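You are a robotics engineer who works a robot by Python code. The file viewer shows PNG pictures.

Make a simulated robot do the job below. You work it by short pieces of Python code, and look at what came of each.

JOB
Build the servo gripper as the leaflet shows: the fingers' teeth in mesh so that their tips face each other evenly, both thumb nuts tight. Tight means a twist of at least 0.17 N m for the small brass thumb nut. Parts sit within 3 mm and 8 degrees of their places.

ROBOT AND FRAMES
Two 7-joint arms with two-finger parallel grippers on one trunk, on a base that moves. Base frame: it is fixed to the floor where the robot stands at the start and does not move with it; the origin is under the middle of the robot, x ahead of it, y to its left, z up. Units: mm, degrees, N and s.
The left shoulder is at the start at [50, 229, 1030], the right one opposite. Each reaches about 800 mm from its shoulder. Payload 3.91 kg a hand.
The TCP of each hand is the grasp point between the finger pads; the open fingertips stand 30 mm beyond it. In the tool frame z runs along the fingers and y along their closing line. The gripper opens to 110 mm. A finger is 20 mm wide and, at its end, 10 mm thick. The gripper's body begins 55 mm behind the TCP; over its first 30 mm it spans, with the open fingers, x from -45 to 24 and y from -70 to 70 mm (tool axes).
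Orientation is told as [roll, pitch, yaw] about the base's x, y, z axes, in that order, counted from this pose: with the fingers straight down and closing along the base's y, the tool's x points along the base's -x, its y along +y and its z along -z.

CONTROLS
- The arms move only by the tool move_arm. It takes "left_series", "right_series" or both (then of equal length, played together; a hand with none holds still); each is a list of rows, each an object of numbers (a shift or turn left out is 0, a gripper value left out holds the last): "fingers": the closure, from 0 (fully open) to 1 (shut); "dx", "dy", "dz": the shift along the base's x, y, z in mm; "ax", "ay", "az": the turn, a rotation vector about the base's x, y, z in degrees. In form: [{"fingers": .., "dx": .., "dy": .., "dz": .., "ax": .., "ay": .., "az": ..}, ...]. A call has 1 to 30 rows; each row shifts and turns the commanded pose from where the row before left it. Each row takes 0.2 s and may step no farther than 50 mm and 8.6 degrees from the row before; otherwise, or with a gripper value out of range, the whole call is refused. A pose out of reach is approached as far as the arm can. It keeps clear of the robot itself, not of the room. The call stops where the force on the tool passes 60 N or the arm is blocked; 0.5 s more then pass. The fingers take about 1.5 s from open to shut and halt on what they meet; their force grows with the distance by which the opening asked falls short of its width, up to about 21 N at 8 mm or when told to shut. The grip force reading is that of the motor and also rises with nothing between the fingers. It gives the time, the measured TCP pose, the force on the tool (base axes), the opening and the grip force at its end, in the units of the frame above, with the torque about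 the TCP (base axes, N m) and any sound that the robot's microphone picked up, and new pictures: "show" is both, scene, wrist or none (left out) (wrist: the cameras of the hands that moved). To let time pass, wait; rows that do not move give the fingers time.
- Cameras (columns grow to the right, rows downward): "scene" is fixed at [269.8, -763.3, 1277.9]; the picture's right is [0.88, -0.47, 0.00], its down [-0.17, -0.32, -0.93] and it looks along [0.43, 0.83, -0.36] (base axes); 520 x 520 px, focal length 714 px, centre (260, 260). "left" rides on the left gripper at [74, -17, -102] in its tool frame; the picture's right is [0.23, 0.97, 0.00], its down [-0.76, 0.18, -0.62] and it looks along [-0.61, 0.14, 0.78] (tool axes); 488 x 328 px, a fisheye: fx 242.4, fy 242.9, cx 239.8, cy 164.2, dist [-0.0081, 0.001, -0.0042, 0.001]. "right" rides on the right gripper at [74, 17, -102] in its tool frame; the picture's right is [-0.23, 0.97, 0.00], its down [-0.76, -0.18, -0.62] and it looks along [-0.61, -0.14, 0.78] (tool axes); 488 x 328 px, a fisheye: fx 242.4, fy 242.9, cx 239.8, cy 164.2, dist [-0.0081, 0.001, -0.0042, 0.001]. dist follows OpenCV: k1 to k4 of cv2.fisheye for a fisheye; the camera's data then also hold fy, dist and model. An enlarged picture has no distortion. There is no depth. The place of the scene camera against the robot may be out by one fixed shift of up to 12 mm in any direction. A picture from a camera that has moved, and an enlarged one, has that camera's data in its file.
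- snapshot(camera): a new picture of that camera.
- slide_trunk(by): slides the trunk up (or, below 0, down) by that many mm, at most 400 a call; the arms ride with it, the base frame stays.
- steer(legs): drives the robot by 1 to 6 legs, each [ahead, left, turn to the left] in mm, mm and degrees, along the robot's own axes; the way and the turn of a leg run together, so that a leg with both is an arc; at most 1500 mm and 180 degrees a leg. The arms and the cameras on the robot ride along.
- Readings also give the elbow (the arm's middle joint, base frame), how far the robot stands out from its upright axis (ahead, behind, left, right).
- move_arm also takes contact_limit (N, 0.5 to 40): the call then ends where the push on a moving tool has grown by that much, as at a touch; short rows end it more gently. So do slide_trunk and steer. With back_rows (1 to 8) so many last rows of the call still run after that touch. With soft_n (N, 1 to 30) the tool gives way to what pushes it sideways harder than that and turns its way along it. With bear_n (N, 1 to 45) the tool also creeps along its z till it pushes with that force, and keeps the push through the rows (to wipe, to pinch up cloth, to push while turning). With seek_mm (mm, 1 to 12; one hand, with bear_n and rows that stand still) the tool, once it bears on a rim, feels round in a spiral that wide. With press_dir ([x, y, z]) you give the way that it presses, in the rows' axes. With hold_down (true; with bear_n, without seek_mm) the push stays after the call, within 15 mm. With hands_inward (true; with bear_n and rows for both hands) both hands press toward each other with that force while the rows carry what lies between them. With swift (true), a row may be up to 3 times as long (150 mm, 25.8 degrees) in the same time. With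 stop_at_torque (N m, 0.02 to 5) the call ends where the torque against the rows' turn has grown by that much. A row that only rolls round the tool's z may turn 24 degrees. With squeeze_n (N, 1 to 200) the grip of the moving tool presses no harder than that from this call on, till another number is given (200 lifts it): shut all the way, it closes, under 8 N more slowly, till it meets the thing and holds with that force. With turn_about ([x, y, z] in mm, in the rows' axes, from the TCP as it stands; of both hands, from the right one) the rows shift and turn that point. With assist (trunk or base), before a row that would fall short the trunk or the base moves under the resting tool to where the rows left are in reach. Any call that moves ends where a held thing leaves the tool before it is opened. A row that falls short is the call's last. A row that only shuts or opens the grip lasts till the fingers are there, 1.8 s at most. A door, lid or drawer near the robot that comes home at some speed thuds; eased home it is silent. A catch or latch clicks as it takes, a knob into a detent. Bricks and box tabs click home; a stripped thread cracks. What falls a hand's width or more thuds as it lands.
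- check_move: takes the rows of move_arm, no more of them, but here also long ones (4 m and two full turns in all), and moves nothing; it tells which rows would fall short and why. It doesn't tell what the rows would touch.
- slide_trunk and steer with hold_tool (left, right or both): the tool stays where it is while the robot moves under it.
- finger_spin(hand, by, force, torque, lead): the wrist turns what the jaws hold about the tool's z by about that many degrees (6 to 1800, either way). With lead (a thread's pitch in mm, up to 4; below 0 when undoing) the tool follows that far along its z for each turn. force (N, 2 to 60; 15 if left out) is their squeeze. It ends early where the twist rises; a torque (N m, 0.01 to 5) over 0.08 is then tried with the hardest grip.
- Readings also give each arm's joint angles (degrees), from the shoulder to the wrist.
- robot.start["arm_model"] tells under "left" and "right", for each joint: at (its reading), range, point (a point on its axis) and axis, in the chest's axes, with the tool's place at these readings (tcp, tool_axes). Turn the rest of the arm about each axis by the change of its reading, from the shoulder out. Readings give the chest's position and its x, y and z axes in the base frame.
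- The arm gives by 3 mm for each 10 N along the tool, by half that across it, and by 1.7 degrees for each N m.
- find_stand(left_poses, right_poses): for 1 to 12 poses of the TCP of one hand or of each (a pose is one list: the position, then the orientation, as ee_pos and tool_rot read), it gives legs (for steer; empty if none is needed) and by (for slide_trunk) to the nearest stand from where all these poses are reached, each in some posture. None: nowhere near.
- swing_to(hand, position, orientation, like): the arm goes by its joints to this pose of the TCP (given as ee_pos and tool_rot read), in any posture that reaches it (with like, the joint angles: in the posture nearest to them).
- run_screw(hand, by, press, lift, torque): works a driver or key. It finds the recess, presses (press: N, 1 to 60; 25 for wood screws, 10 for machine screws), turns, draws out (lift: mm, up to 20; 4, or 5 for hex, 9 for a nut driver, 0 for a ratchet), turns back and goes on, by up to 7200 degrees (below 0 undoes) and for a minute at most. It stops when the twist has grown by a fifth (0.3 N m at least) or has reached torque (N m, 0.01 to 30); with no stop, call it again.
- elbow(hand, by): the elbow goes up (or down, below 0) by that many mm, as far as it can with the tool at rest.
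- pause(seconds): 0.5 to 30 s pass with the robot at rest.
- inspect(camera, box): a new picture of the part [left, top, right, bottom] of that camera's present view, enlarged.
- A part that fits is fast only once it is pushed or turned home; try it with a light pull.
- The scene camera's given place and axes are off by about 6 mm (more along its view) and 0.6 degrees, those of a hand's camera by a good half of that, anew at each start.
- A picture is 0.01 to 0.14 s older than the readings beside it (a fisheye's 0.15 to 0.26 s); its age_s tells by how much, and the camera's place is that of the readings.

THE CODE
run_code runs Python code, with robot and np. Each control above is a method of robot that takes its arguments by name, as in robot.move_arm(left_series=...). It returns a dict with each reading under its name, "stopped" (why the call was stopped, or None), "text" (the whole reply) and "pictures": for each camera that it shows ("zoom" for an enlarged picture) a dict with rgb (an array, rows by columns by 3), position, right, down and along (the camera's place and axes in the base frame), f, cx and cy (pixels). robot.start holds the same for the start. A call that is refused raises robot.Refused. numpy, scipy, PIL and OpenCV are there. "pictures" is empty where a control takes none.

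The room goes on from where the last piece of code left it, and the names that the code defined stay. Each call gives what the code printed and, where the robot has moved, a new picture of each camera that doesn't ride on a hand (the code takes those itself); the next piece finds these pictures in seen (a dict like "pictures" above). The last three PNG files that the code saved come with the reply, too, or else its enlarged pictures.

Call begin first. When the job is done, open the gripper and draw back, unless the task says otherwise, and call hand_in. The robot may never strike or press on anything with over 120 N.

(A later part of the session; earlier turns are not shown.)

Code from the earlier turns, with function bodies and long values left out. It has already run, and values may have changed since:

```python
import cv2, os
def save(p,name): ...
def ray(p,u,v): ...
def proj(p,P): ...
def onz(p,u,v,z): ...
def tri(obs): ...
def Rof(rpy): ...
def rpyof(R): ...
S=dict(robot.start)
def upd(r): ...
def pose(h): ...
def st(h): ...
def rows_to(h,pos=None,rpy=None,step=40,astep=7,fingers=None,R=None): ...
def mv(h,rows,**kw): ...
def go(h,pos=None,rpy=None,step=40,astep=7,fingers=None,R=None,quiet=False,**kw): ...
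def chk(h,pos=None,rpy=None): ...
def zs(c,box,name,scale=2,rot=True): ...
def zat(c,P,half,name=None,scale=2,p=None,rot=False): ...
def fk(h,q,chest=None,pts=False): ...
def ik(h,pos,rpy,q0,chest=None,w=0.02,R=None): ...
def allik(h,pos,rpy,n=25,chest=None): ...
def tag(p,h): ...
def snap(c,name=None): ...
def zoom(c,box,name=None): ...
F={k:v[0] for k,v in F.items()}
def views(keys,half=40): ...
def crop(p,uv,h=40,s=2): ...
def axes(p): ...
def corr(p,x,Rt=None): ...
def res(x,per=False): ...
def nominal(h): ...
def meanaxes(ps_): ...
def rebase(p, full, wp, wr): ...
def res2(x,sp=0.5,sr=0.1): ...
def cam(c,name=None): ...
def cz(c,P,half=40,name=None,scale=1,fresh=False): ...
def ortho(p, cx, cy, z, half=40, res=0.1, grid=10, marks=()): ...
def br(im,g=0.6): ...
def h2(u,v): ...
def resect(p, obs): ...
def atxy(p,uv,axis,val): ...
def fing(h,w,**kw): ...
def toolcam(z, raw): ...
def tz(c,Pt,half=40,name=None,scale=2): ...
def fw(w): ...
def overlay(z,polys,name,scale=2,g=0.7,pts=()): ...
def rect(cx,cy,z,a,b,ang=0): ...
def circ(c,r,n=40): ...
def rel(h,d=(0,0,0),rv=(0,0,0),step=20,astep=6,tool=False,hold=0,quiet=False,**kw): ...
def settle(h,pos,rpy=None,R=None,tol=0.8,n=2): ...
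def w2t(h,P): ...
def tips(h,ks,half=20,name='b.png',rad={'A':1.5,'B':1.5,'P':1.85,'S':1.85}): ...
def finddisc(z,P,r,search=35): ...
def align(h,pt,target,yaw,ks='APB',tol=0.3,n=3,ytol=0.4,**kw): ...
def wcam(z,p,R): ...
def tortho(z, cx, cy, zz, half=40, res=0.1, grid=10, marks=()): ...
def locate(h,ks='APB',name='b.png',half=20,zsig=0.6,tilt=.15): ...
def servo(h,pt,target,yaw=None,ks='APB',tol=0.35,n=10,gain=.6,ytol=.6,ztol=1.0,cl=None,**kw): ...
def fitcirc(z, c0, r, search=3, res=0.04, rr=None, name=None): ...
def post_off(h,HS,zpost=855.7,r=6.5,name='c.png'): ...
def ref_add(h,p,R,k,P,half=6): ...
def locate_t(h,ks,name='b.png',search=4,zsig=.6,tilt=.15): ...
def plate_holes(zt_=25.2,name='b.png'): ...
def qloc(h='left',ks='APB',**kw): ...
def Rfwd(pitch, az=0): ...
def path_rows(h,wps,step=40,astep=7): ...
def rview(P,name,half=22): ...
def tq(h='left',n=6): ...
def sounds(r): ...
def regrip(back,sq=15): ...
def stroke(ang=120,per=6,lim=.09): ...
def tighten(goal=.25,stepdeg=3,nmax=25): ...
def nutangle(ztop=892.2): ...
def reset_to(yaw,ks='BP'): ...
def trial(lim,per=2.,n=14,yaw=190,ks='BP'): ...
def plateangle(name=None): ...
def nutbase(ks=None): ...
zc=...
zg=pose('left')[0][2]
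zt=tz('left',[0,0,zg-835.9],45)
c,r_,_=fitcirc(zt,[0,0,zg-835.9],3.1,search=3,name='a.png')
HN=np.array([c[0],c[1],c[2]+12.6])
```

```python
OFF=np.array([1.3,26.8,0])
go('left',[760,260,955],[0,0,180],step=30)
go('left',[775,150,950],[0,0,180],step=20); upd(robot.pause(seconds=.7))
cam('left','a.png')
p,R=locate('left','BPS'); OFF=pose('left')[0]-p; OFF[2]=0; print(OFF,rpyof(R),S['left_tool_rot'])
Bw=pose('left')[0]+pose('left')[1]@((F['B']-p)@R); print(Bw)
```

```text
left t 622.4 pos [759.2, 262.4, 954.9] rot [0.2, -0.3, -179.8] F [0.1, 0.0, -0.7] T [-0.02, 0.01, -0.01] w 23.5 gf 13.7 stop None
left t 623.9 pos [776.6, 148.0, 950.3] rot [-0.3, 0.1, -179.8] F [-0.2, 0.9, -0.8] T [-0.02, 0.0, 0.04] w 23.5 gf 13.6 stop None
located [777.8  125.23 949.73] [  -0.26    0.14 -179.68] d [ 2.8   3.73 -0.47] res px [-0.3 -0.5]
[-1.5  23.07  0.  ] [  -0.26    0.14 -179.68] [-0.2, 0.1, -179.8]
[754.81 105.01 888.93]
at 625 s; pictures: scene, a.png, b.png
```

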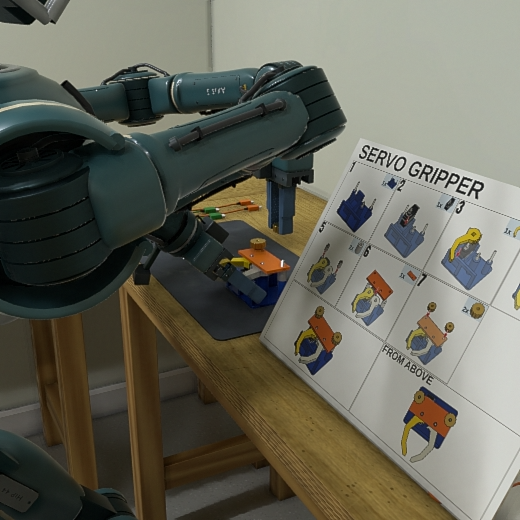

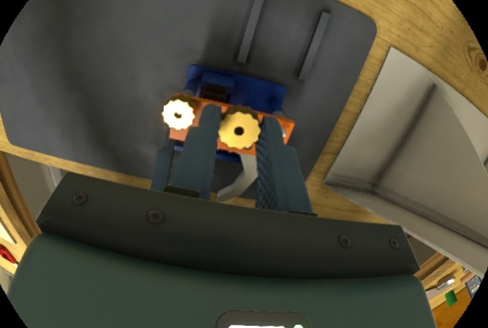

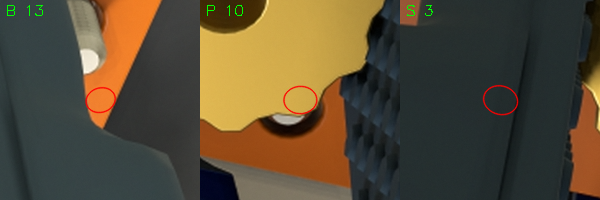

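```python
OFF=np.array([1.3,26.8,0])
go('left',[765,205,945],[0,0,180],step=20); upd(robot.pause(seconds=.7))
cam('left','a.png')
p,R=locate('left','BPS'); print(pose('left')[0]-p,rpyof(R),S['left_tool_rot'])
Bw=pose('left')[0]+pose('left')[1]@((F['B']-p)@R); print(Bw)
```

```text
left t 625.6 pos [761.9, 205.7, 946.8] rot [0.4, 0.1, 179.7] F [-0.1, -0.6, -0.3] T [0.0, 0.03, 0.0] w 23.5 gf 14.4 stop None
located [761.12 180.93 946.24] [  0.23   0.02 179.58] d [ 0.22  2.33 -0.56] res px [-0.9  0.4  0.7 -0.8]
[ 1.08 24.47  0.56] [  0.23   0.02 179.58] [0.3, 0.0, 179.8]
[757.87 106.34 889.07]
at 626 s; pictures: scene, a.png, b.png
```

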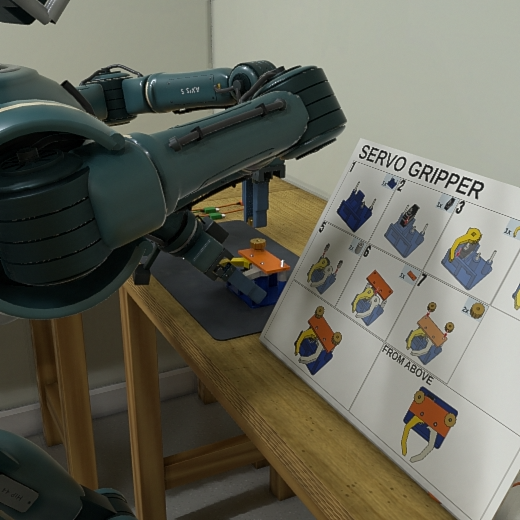

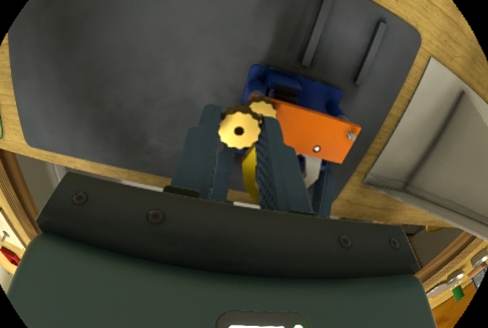

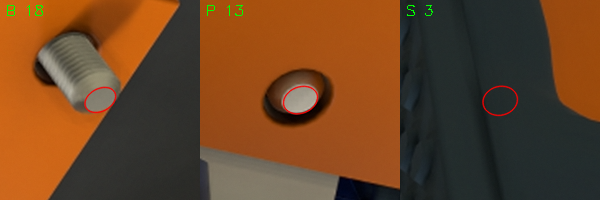

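```python
OFF=np.array([1.3,24.4,0])
go('left',[757.7,106.8,940],[0,0,180],step=15)
settle('left',[757.7,106.8,892.5+HN[2]],[0,0,180]); upd(robot.pause(seconds=.5))
p,R=locate('left','S'); print(p+R@HN,F['B'])
_=rview([758,106.5,882],'a.png')
_=cz('scene',[758,106.5,890],18,'c.png',2)
```

```text
left t 628.2 pos [761.3, 107.3, 939.7] rot [0.2, 0.1, 179.7] F [-0.7, 0.4, -1.5] T [-0.02, -0.01, 0.02] w 23.5 gf 13.4 stop None
left t 629.6 pos [757.6, 106.0, 926.9] rot [0.0, -0.1, 180.0] F [1.0, 0.2, -0.6] T [-0.01, 0.04, 0.01] w 23.5 gf 13.7 stop None
located [756.49  79.43 926.77] [   0.03   -0.1  -179.9 ] d [ 0.19 -2.17 -0.13] res px [ 0.2 -0. ]
[756.65  79.07 892.27] [756.44  81.96 888.39]
at 630 s; pictures: scene, b.png, a.png, c.png
```

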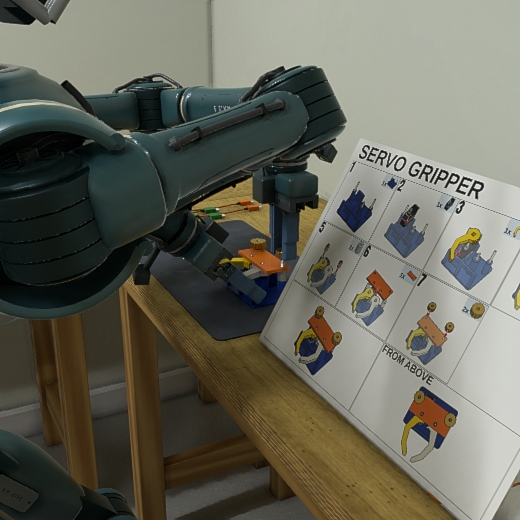

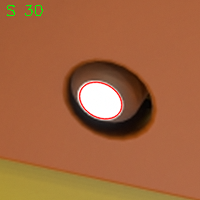

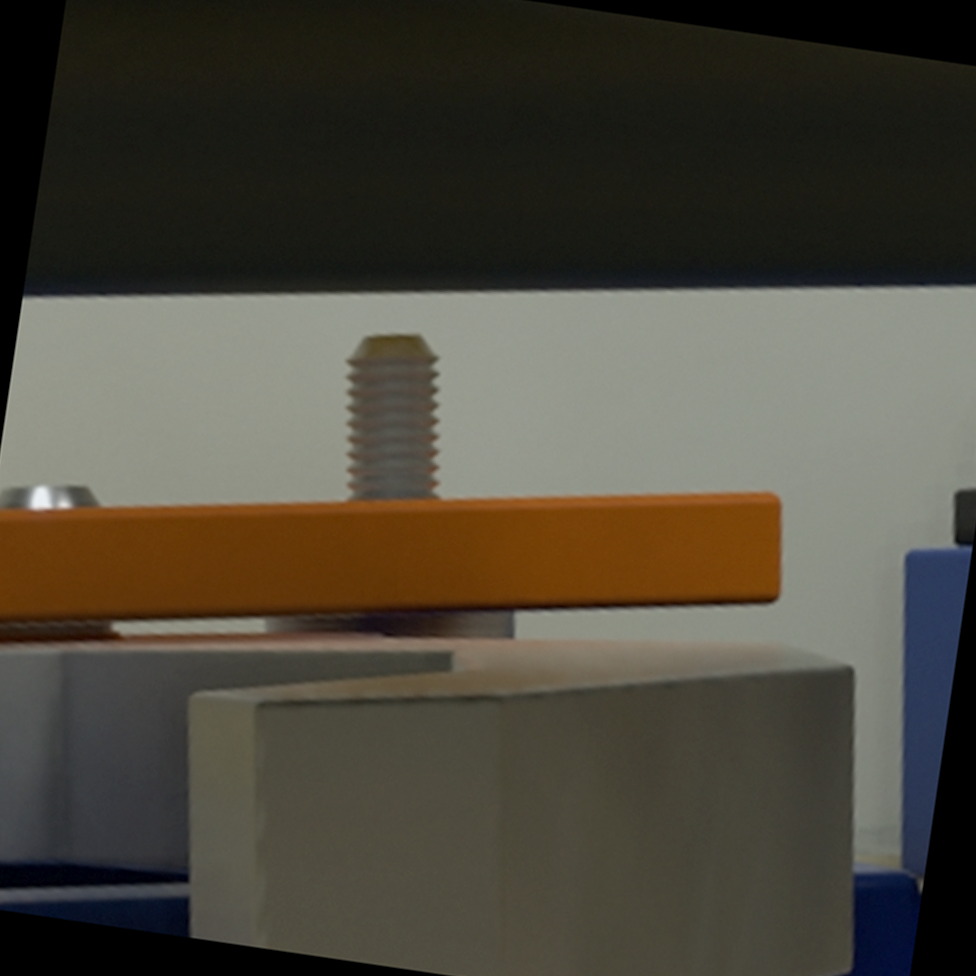

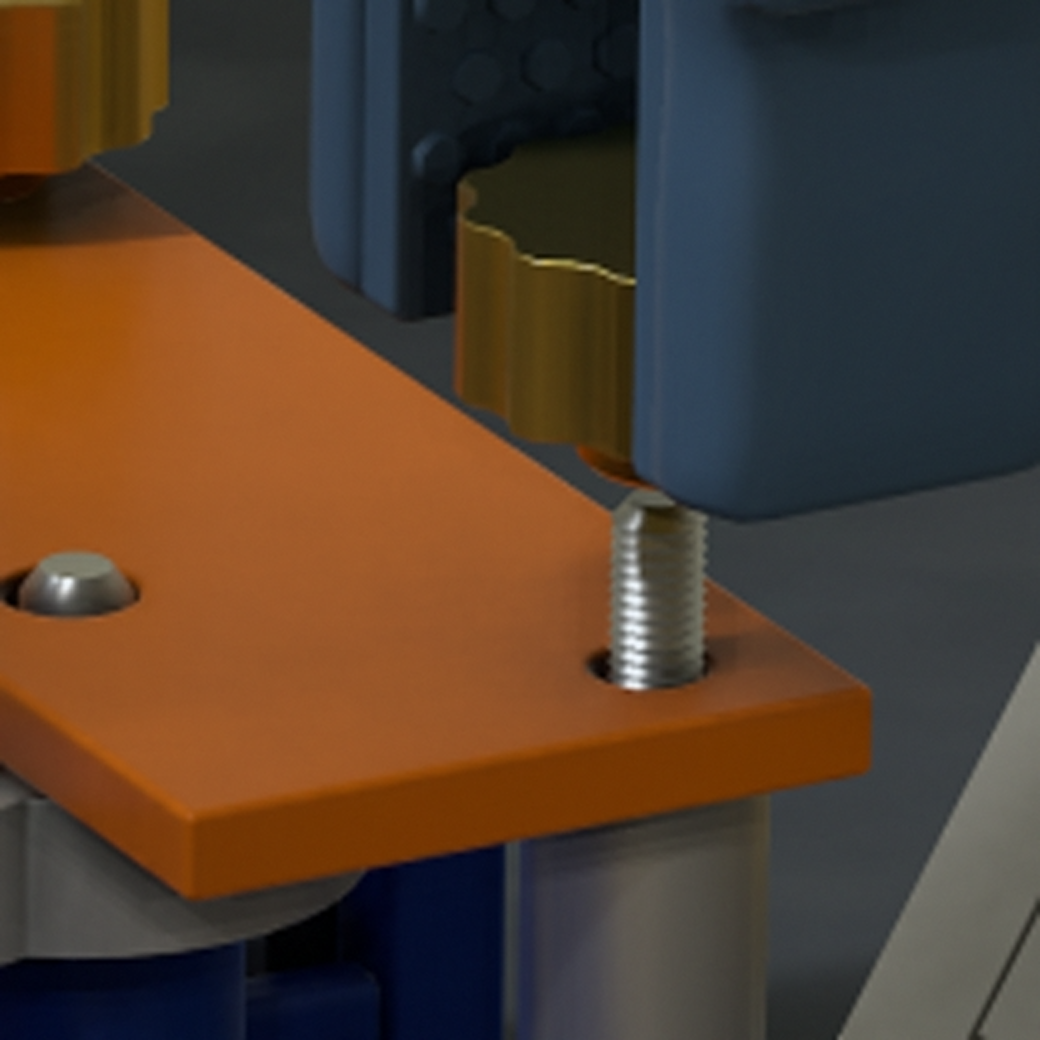

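```python
OFF=np.array([1.2,26.3,0])
p,R=servo('left',HN,[756.44,81.96,890.3],ks='S',tol=.45,ztol=1.0,n=10)
_=rview([758,108.5,882],'a.png')
_=cz('scene',[758,106.5,890],18,'c.png',2)
```

```text
err [-0.19  3.   -2.07] 0 F [0.7, 0.1, 0.7]
  err [ 0.12  1.63 -2.07] 0 F [0.4, 0.0, -0.7]
  err [ 0.09  0.11 -0.85] 0 F [-0.7, 0.1, -1.1]
at 632 s; pictures: scene, b.png, a.png, c.png
```

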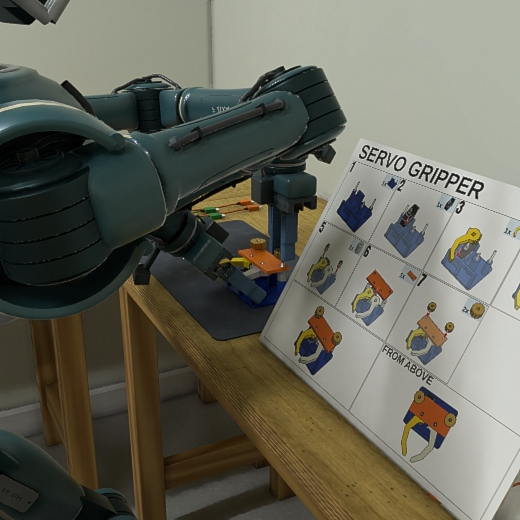

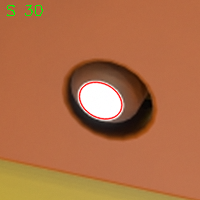

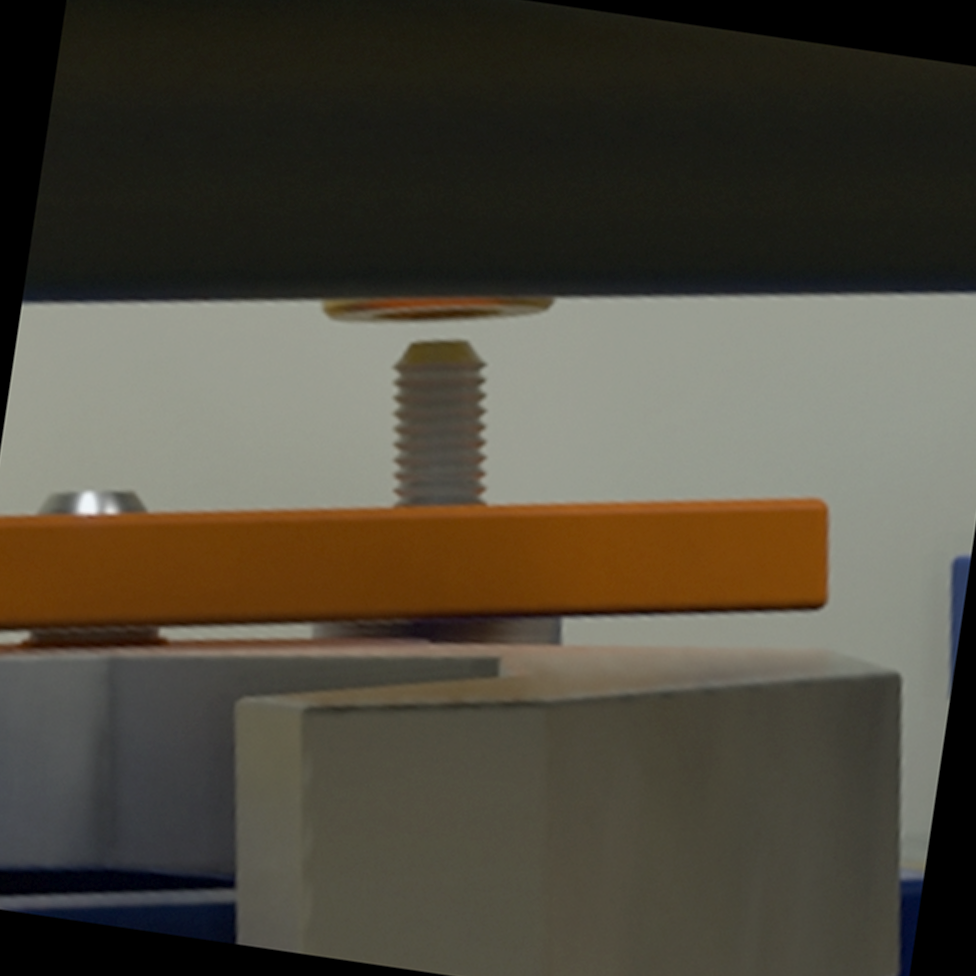

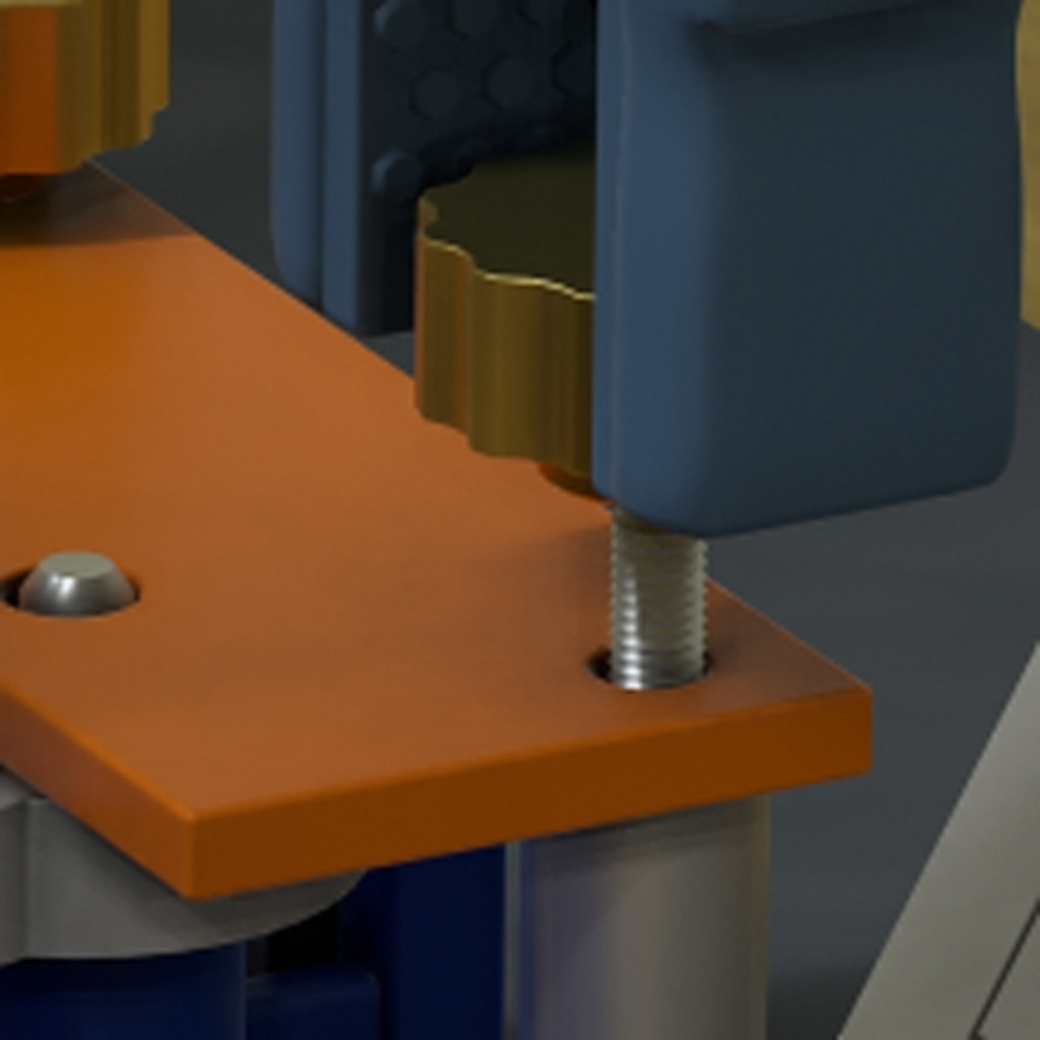

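```python
rel('left',[0.1,0,-10],step=0.7,contact_limit=3)
_=rview([758,108.5,882],'a.png')
r=mv('left',[{'az':9.}]*10); st('left')
r=mv('left',[{'az':-8.}]*15,bear_n=3,stop_at_torque=0.15); st('left'); print(sounds(r))
_=rview([758,108.5,882],'b.png')
```

```text
left t 635.1 pos [757.9, 108.4, 917.7] rot [-0.1, -0.1, 180.0] F [-0.5, -0.2, 0.9] T [0.03, 0.02, -0.02] w 23.5 gf 13.7 stop stopped in row 13 (left hand): the force on the tool changed by as much as was asked; the commanded pose now lies on the row's line, as far along as the tool got
left t 637.4 pos [758.4, 108.9, 918.6] rot [0.4, 0.0, -89.8] F [2.6, -0.6, 0.4] T [0.03, -0.05, -0.08] w 23.5 gf 12.0 stop None
left t 640.8 pos [758.7, 108.5, 918.3] rot [0.2, 0.1, 149.9] F [0.4, -0.4, 2.3] T [-0.02, 0.0, 0.0] w 23.2 gf 11.6 stop None
[]
at 641 s; pictures: scene, a.png, b.png
```

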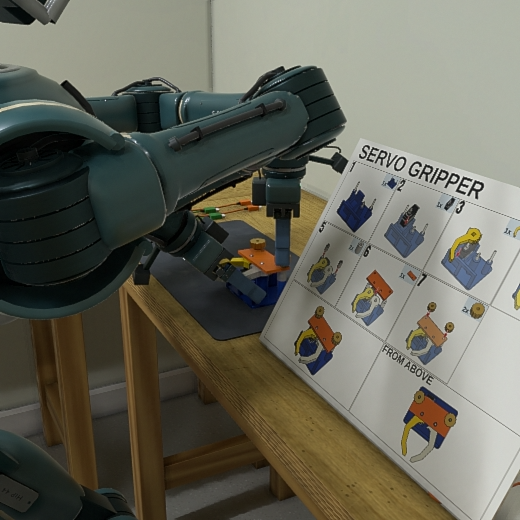

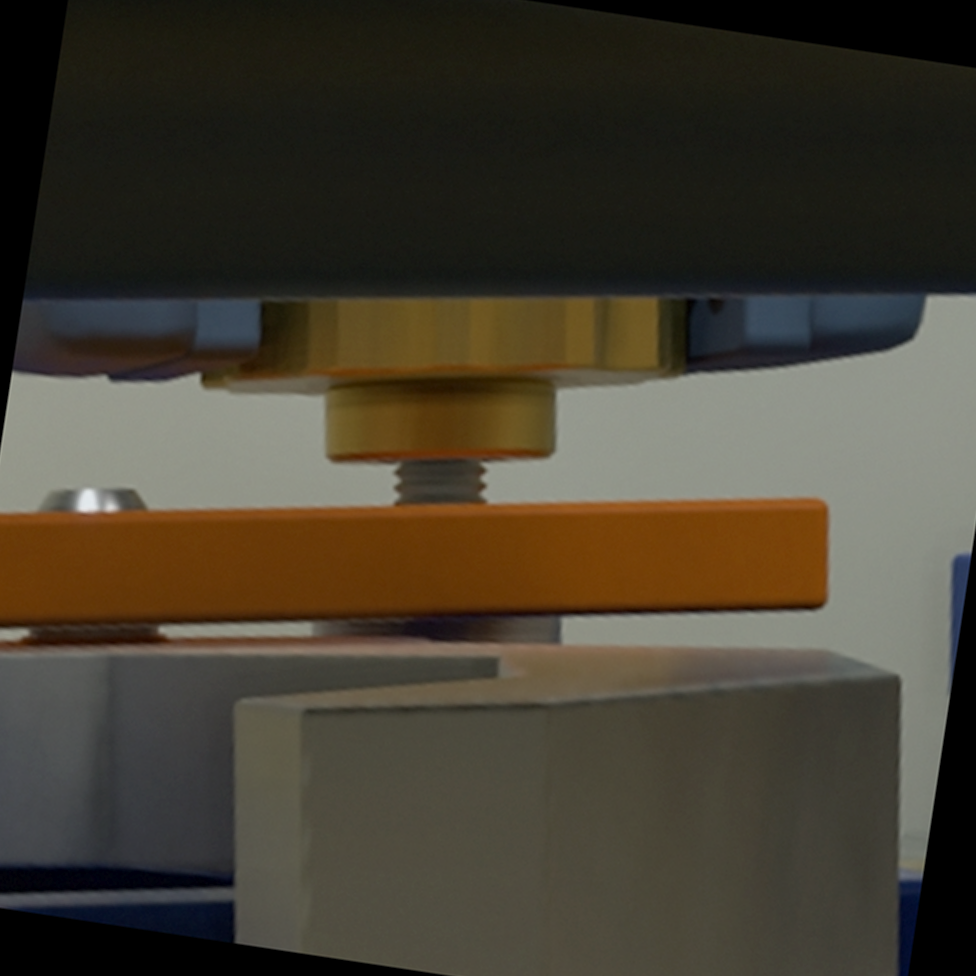

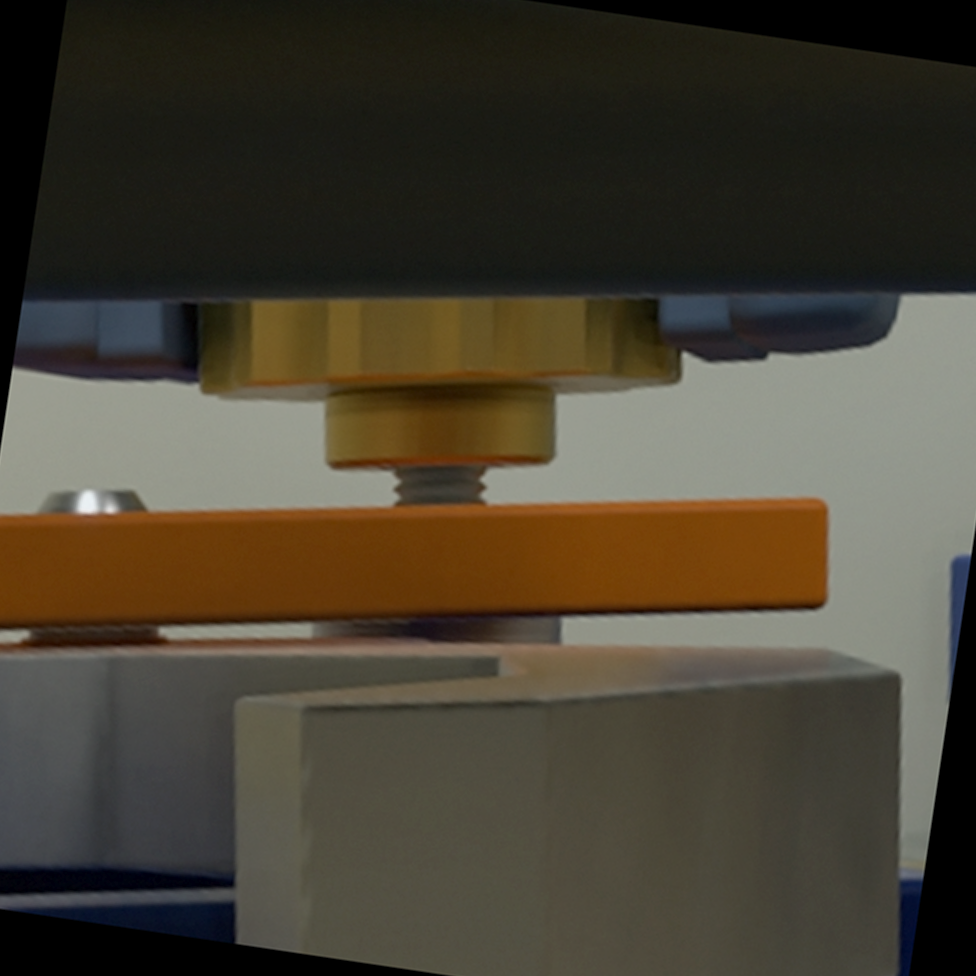

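```python
def recentre(ztop,zt_goal):
    zc=pose('left')[0][2]; c,_,_=fitcirc(tz('left',[0,0,zc-ztop],40),[0,0,zc-ztop],3.15,search=3)
    d=np.array([c[0]*.7,(c[1]-.2)*.7,(zc-zt_goal)*.8])
    if np.hypot(*d[:2])>.5 or abs(d[2])>.7: rel('left',d,tool=True,hold=2,quiet=True)
    return c
for i in range(13):
    ztop=892.3+max(0,2.7-.267*i)
    mv('left',[{'fingers':fw(33)}]); mv('left',[{'az':20.}]*6+[{'az':0.}]*2)
    c=recentre(ztop,ztop+22.5)
    mv('left',[{'fingers':1.0}],squeeze_n=200); upd(robot.pause(seconds=.5))
    print(i,c[:2],end=' '); r=stroke(per=6 if i<8 else 4)
    if r['stopped']: break
_=rview([758,108.5,882],'a.png')
tz('left',[0,0,22],40,'b.png'); st('right')
```

```text
0 [-1.15  1.05] yaw 149.7 pos [758.2, 108.4, 916.6] F [-0.7, 3.5, 1.0] T [0.03, 0.12, 0.03] w 23.2 None []
1 [-0.41  0.37] yaw 149.8 pos [758.0, 108.5, 917.3] F [-0.9, 1.5, -0.4] T [-0.01, -0.06, 0.0] w 23.2 None []
2 [-0.13  1.07] yaw 149.5 pos [757.9, 109.0, 916.9] F [-2.2, 1.9, 1.1] T [0.09, 0.16, 0.0] w 23.0 None []
3 [-0.43 -0.17] yaw 149.8 pos [757.1, 108.7, 916.1] F [0.0, 0.4, 0.7] T [-0.03, -0.01, -0.01] w 23.1 None []
4 [ 0.67 -0.05] yaw 149.9 pos [758.0, 108.9, 914.6] F [-1.4, 1.0, -0.2] T [0.03, 0.07, 0.01] w 23.4 None []
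5 [0.43 0.01] yaw 149.9 pos [758.6, 107.1, 915.0] F [-1.1, 0.3, -1.6] T [-0.07, 0.0, 0.02] w 23.1 None []
6 [-0.77  0.31] yaw 149.8 pos [757.7, 109.0, 916.6] F [-0.6, 0.9, 0.1] T [0.0, -0.03, 0.01] w 23.0 None []
7 [-1.49 -0.47] yaw 149.9 pos [758.7, 108.3, 916.2] F [-2.4, 1.7, 0.0] T [0.02, 0.0, 0.05] w 23.5 None []
8 [-0.53  0.11] yaw 149.6 pos [759.2, 108.6, 915.6] F [-2.4, 3.5, -0.2] T [0.0, 0.03, 0.04] w 22.8 None []
9 [0.99 0.47] yaw 150.0 pos [757.9, 108.1, 916.2] F [0.5, 1.8, 0.0] T [0.0, -0.02, 0.09] w 23.4 None []
10 [-0.07  0.25] yaw -155.1 pos [757.7, 108.7, 914.5] F [-0.3, -0.9, 0.0] T [-0.02, -0.02, 0.0] w 23.3 stopped in row 17 (left hand): the torque grew by the amount asked; the commanded pose is now the measured one []
right t 743.7 pos [696.7, 149.3, 861.5] rot [-0.1, -46.1, -0.7] F [0.3, -0.9, 0.1] T [-0.02, 0.01, -0.02] w 91.9 gf 14.9 stop stopped in row 17 (left hand): the torque grew by the amount asked; the commanded pose is now the measured one
at 744 s; pictures: scene, a.png, b.png
```

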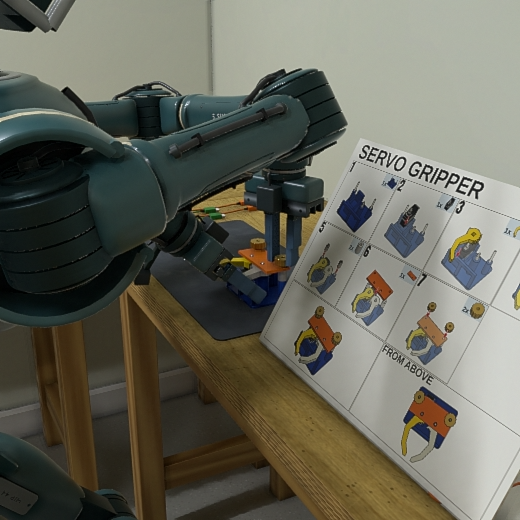

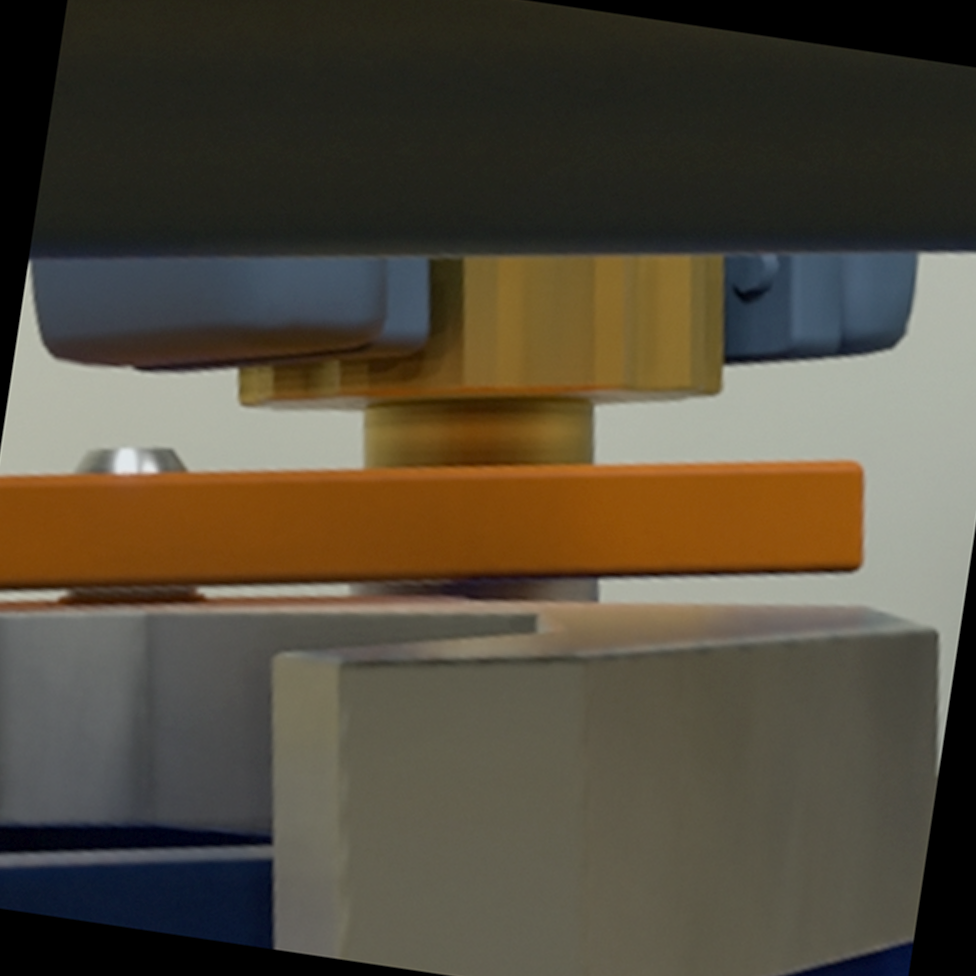

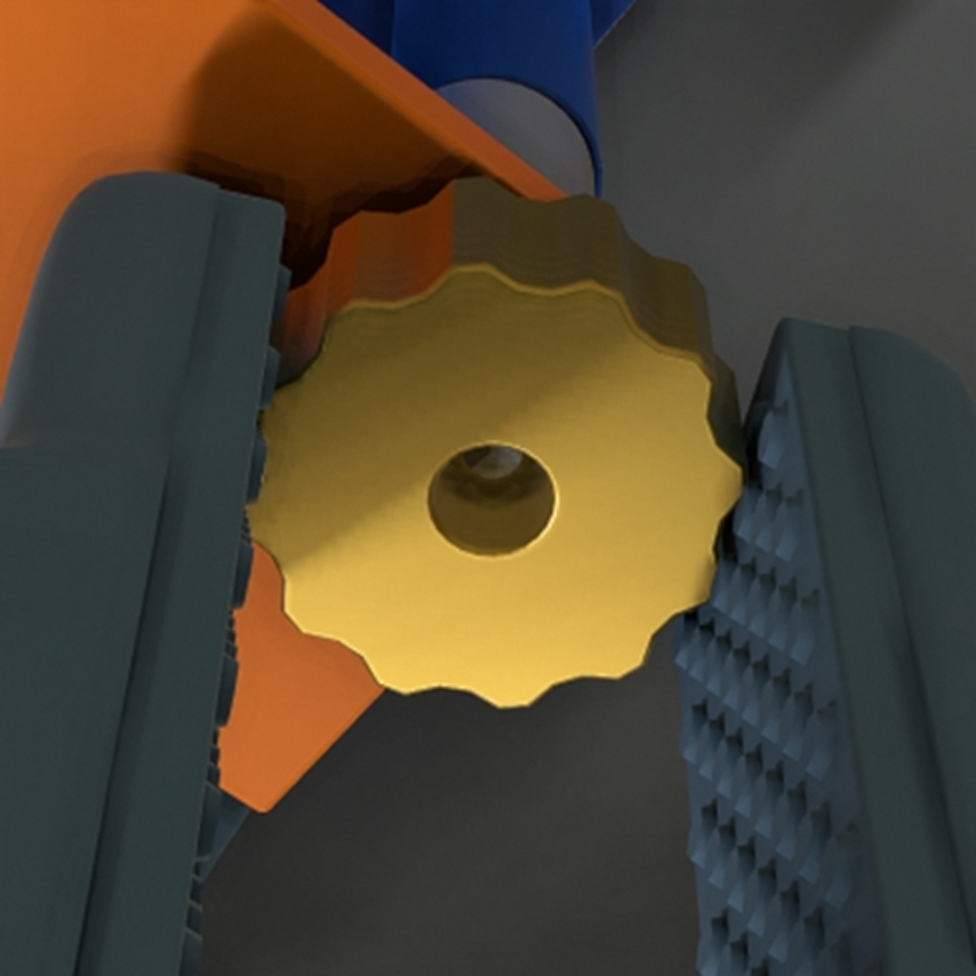

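```python
for i in range(3):
    reset_to(250); upd(robot.pause(seconds=.5)); recentre(892.3,914.2); a0=nutbase()
    mv('left',[{'fingers':1.0}],squeeze_n=200); upd(robot.pause(seconds=1))
    for k in range(3):
        r=mv('left',[{'az':-2.5}]*8,stop_at_torque=.3); T=S['left_ft_torque']
        print(i,k,'yaw',S['left_tool_rot'][2],'T',T,'F',S['left_contact_force'],'phase',nutangle(),r['stopped'],sounds(r))
mv('left',[{'fingers':fw(34)}])
_=rview([758,108.5,882],'a.png')
```

```text
0 0 yaw -142.0 T [-0.01, -0.03, 0.09] F [2.6, -2.2, -0.3] phase 15.6 None []
0 1 yaw -161.7 T [-0.03, 0.0, 0.14] F [0.7, -0.8, 0.5] phase 17.1 None []
0 2 yaw 178.0 T [0.04, -0.02, 0.13] F [0.5, 0.1, -0.8] phase 17.8 None []
1 0 yaw -138.7 T [0.03, 0.04, 0.12] F [-0.5, 0.2, -0.6] phase 20.8 None []
1 1 yaw -158.3 T [0.05, 0.02, 0.16] F [0.1, 0.3, -0.3] phase 4.3 None []
1 2 yaw -178.3 T [-0.01, 0.0, 0.23] F [-0.9, 0.7, -1.2] phase 5.5 None []
2 0 yaw -117.6 T [-0.05, -0.04, 0.17] F [0.1, -0.4, -1.1] phase 23.9 None []
2 1 yaw -137.8 T [-0.03, -0.01, 0.18] F [-0.9, 0.7, -0.2] phase 1.5 None []
2 2 yaw -157.6 T [0.06, 0.0, 0.17] F [-1.5, 2.0, 0.6] phase 18.6 None []
at 782 s; pictures: scene, b.png, a.png
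```

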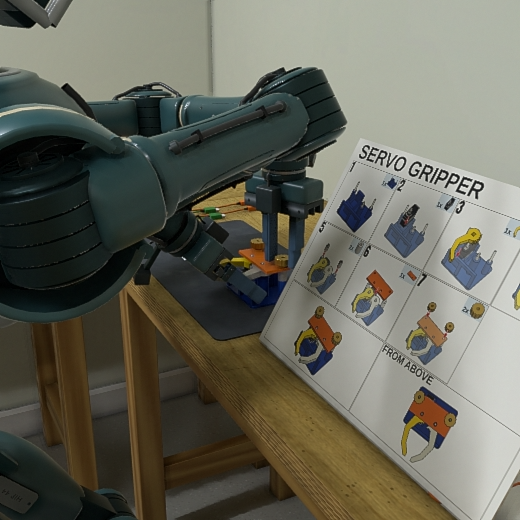

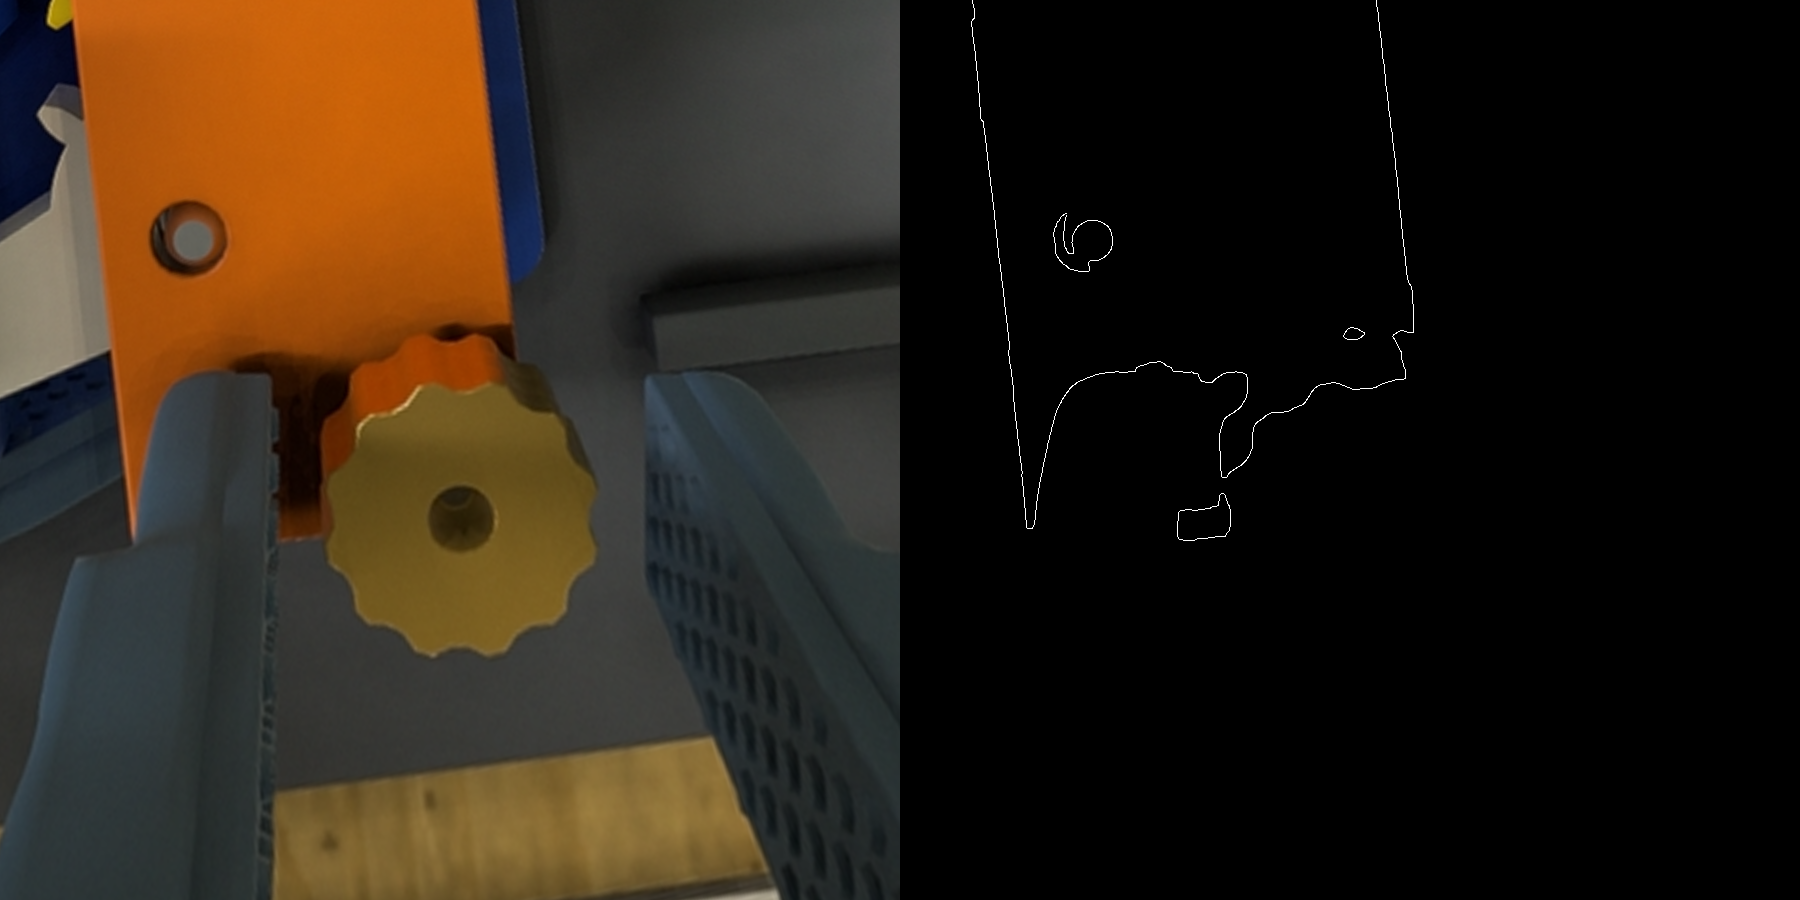

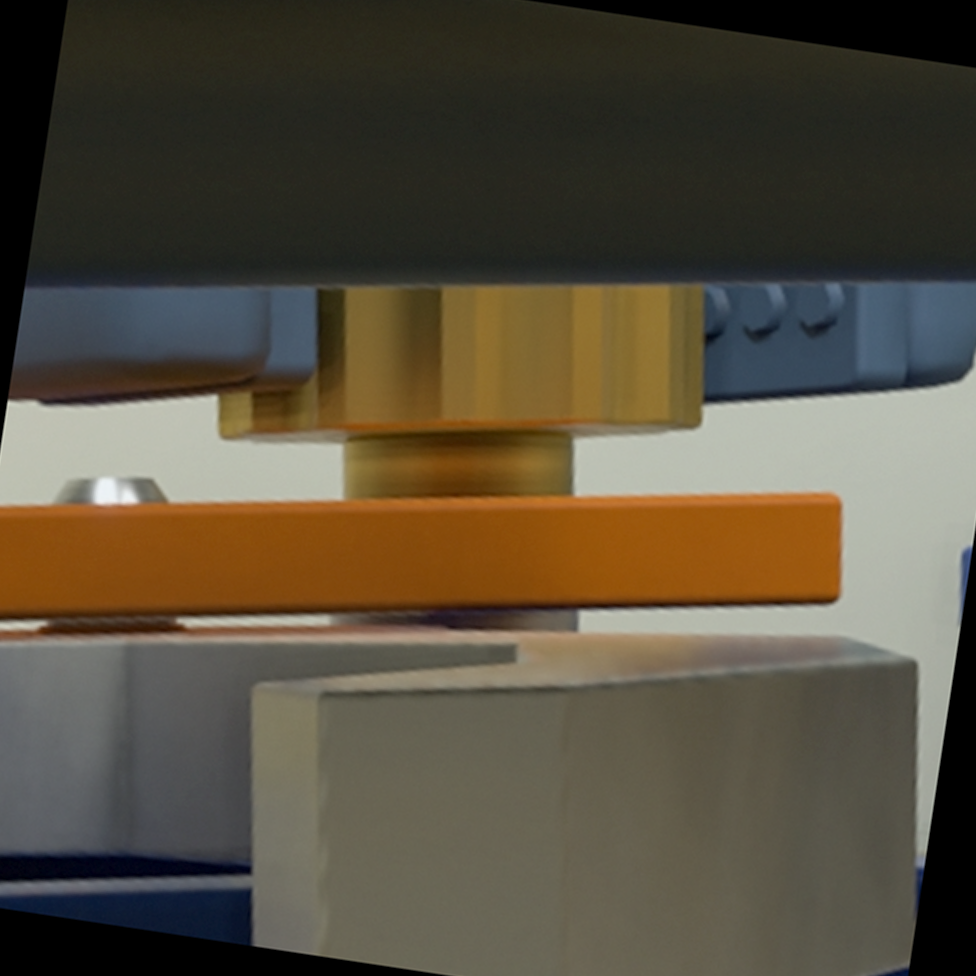

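```python
def trial(lim,per=2.,n=14,yaw=200,ph=15):
    mv('left',[{'fingers':fw(34)}])
    cur=S['left_tool_rot'][2]%360; d=nutangle()-ph; d+=30*round((yaw-cur-d)/30)
    rel('left',[0,0,0],[0,0,d],astep=8,hold=3,quiet=True); a0=nutbase()
    mv('left',[{'fingers':1.0}],squeeze_n=200); upd(robot.pause(seconds=1)); y0=S['left_tool_rot'][2]
    r=mv('left',[{'az':-per}]*n,stop_at_torque=lim); T=S['left_ft_torque']; y1=S['left_tool_rot'][2]
    mv('left',[{'fingers':fw(34)}]); rel('left',[0,0,0],[0,0,(y0-y1)%360],astep=8,hold=3,quiet=True); a1=nutbase()
    print('lim',lim,'ph',a0[1],'|',(r['stopped'] or 'no stop')[:20],sounds(r),'hand',round((y0-y1)%360,1),'nut (mod 30)',round((a0[0]-a1[0]+2)%30-2,1),'T end',T)
for i in range(6): trial(.3,yaw=235)
```

```text
lim 0.3 ph 15.4 | no stop [] hand 27.7 nut (mod 30) 6.4 T end [-0.07, 0.01, 0.13]
lim 0.3 ph 15.1 | no stop [] hand 27.7 nut (mod 30) 5.9 T end [-0.01, 0.03, 0.15]
lim 0.3 ph 14.9 | no stop [] hand 27.8 nut (mod 30) 6.0 T end [0.02, -0.04, 0.09]
lim 0.3 ph 15.1 | no stop [] hand 27.3 nut (mod 30) 4.8 T end [-0.01, 0.02, 0.16]
lim 0.3 ph 15.1 | no stop [] hand 27.5 nut (mod 30) 4.3 T end [0.02, 0.04, 0.19]
lim 0.3 ph 14.9 | no stop [] hand 27.7 nut (mod 30) 5.0 T end [-0.01, -0.02, 0.19]
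at 842 s; pictures: scene, b.png
```

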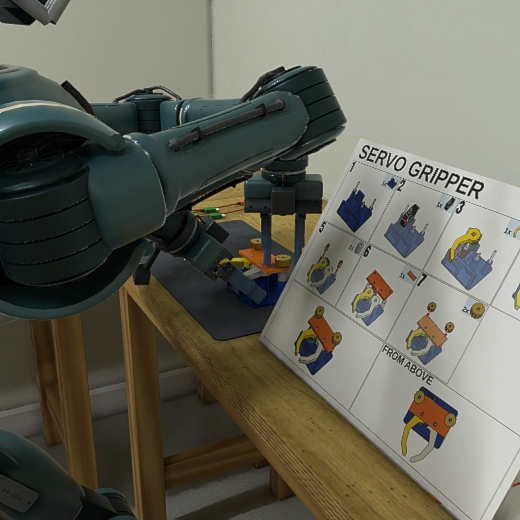

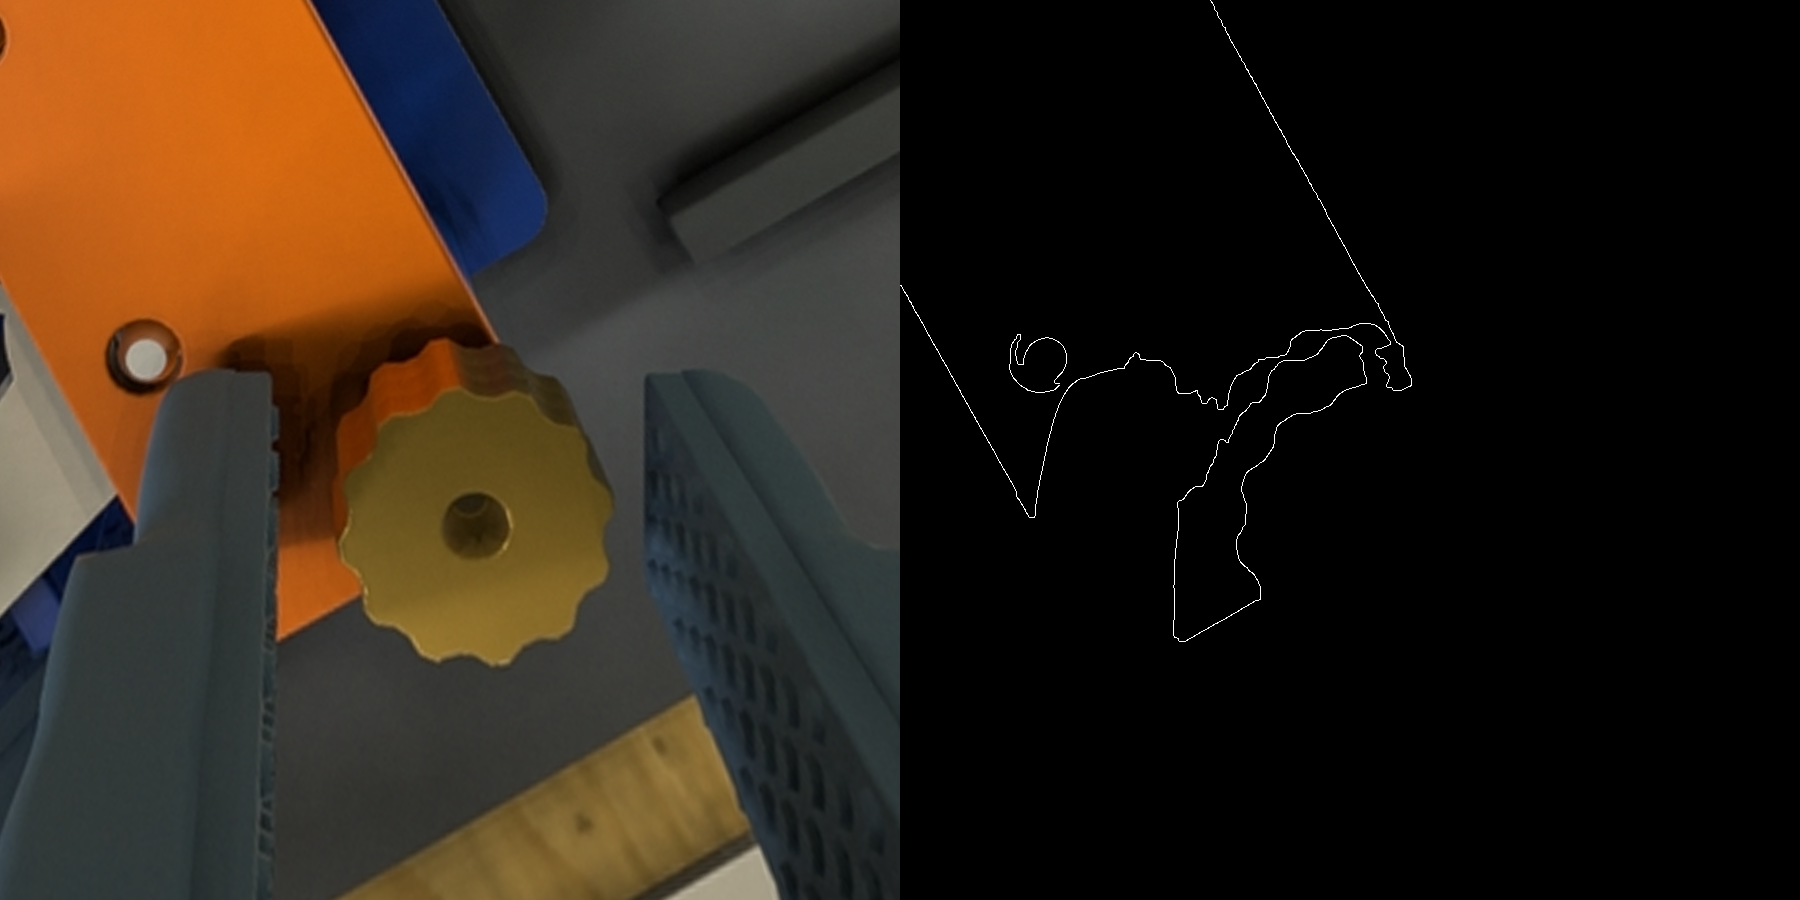

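```python
trial(.2,yaw=235)
for i in range(2): trial(.3,yaw=235,ph=3,n=8)
for i in range(2): trial(.3,yaw=235)
trial(.2,yaw=235)
_=rview([758,108.5,882],'a.png')
```

```text
lim 0.2 ph 14.9 | stopped in row 12 (l [] hand 22.5 nut (mod 30) 2.8 T end [-0.02, -0.03, -0.04]
lim 0.3 ph 3.3 | no stop [] hand 15.7 nut (mod 30) 3.1 T end [0.0, 0.02, 0.23]
lim 0.3 ph 2.5 | no stop [] hand 15.4 nut (mod 30) 3.9 T end [-0.05, 0.0, 0.21]
lim 0.3 ph 14.9 | no stop [] hand 27.7 nut (mod 30) 3.3 T end [0.0, -0.02, 0.2]
lim 0.3 ph 14.8 | no stop [] hand 28.0 nut (mod 30) 3.6 T end [0.05, -0.01, 0.15]
lim 0.2 ph 14.7 | stopped in row 4 (le [] hand 6.2 nut (mod 30) 1.1 T end [-0.05, -0.01, -0.04]
at 893 s; pictures: scene, b.png, a.png
```

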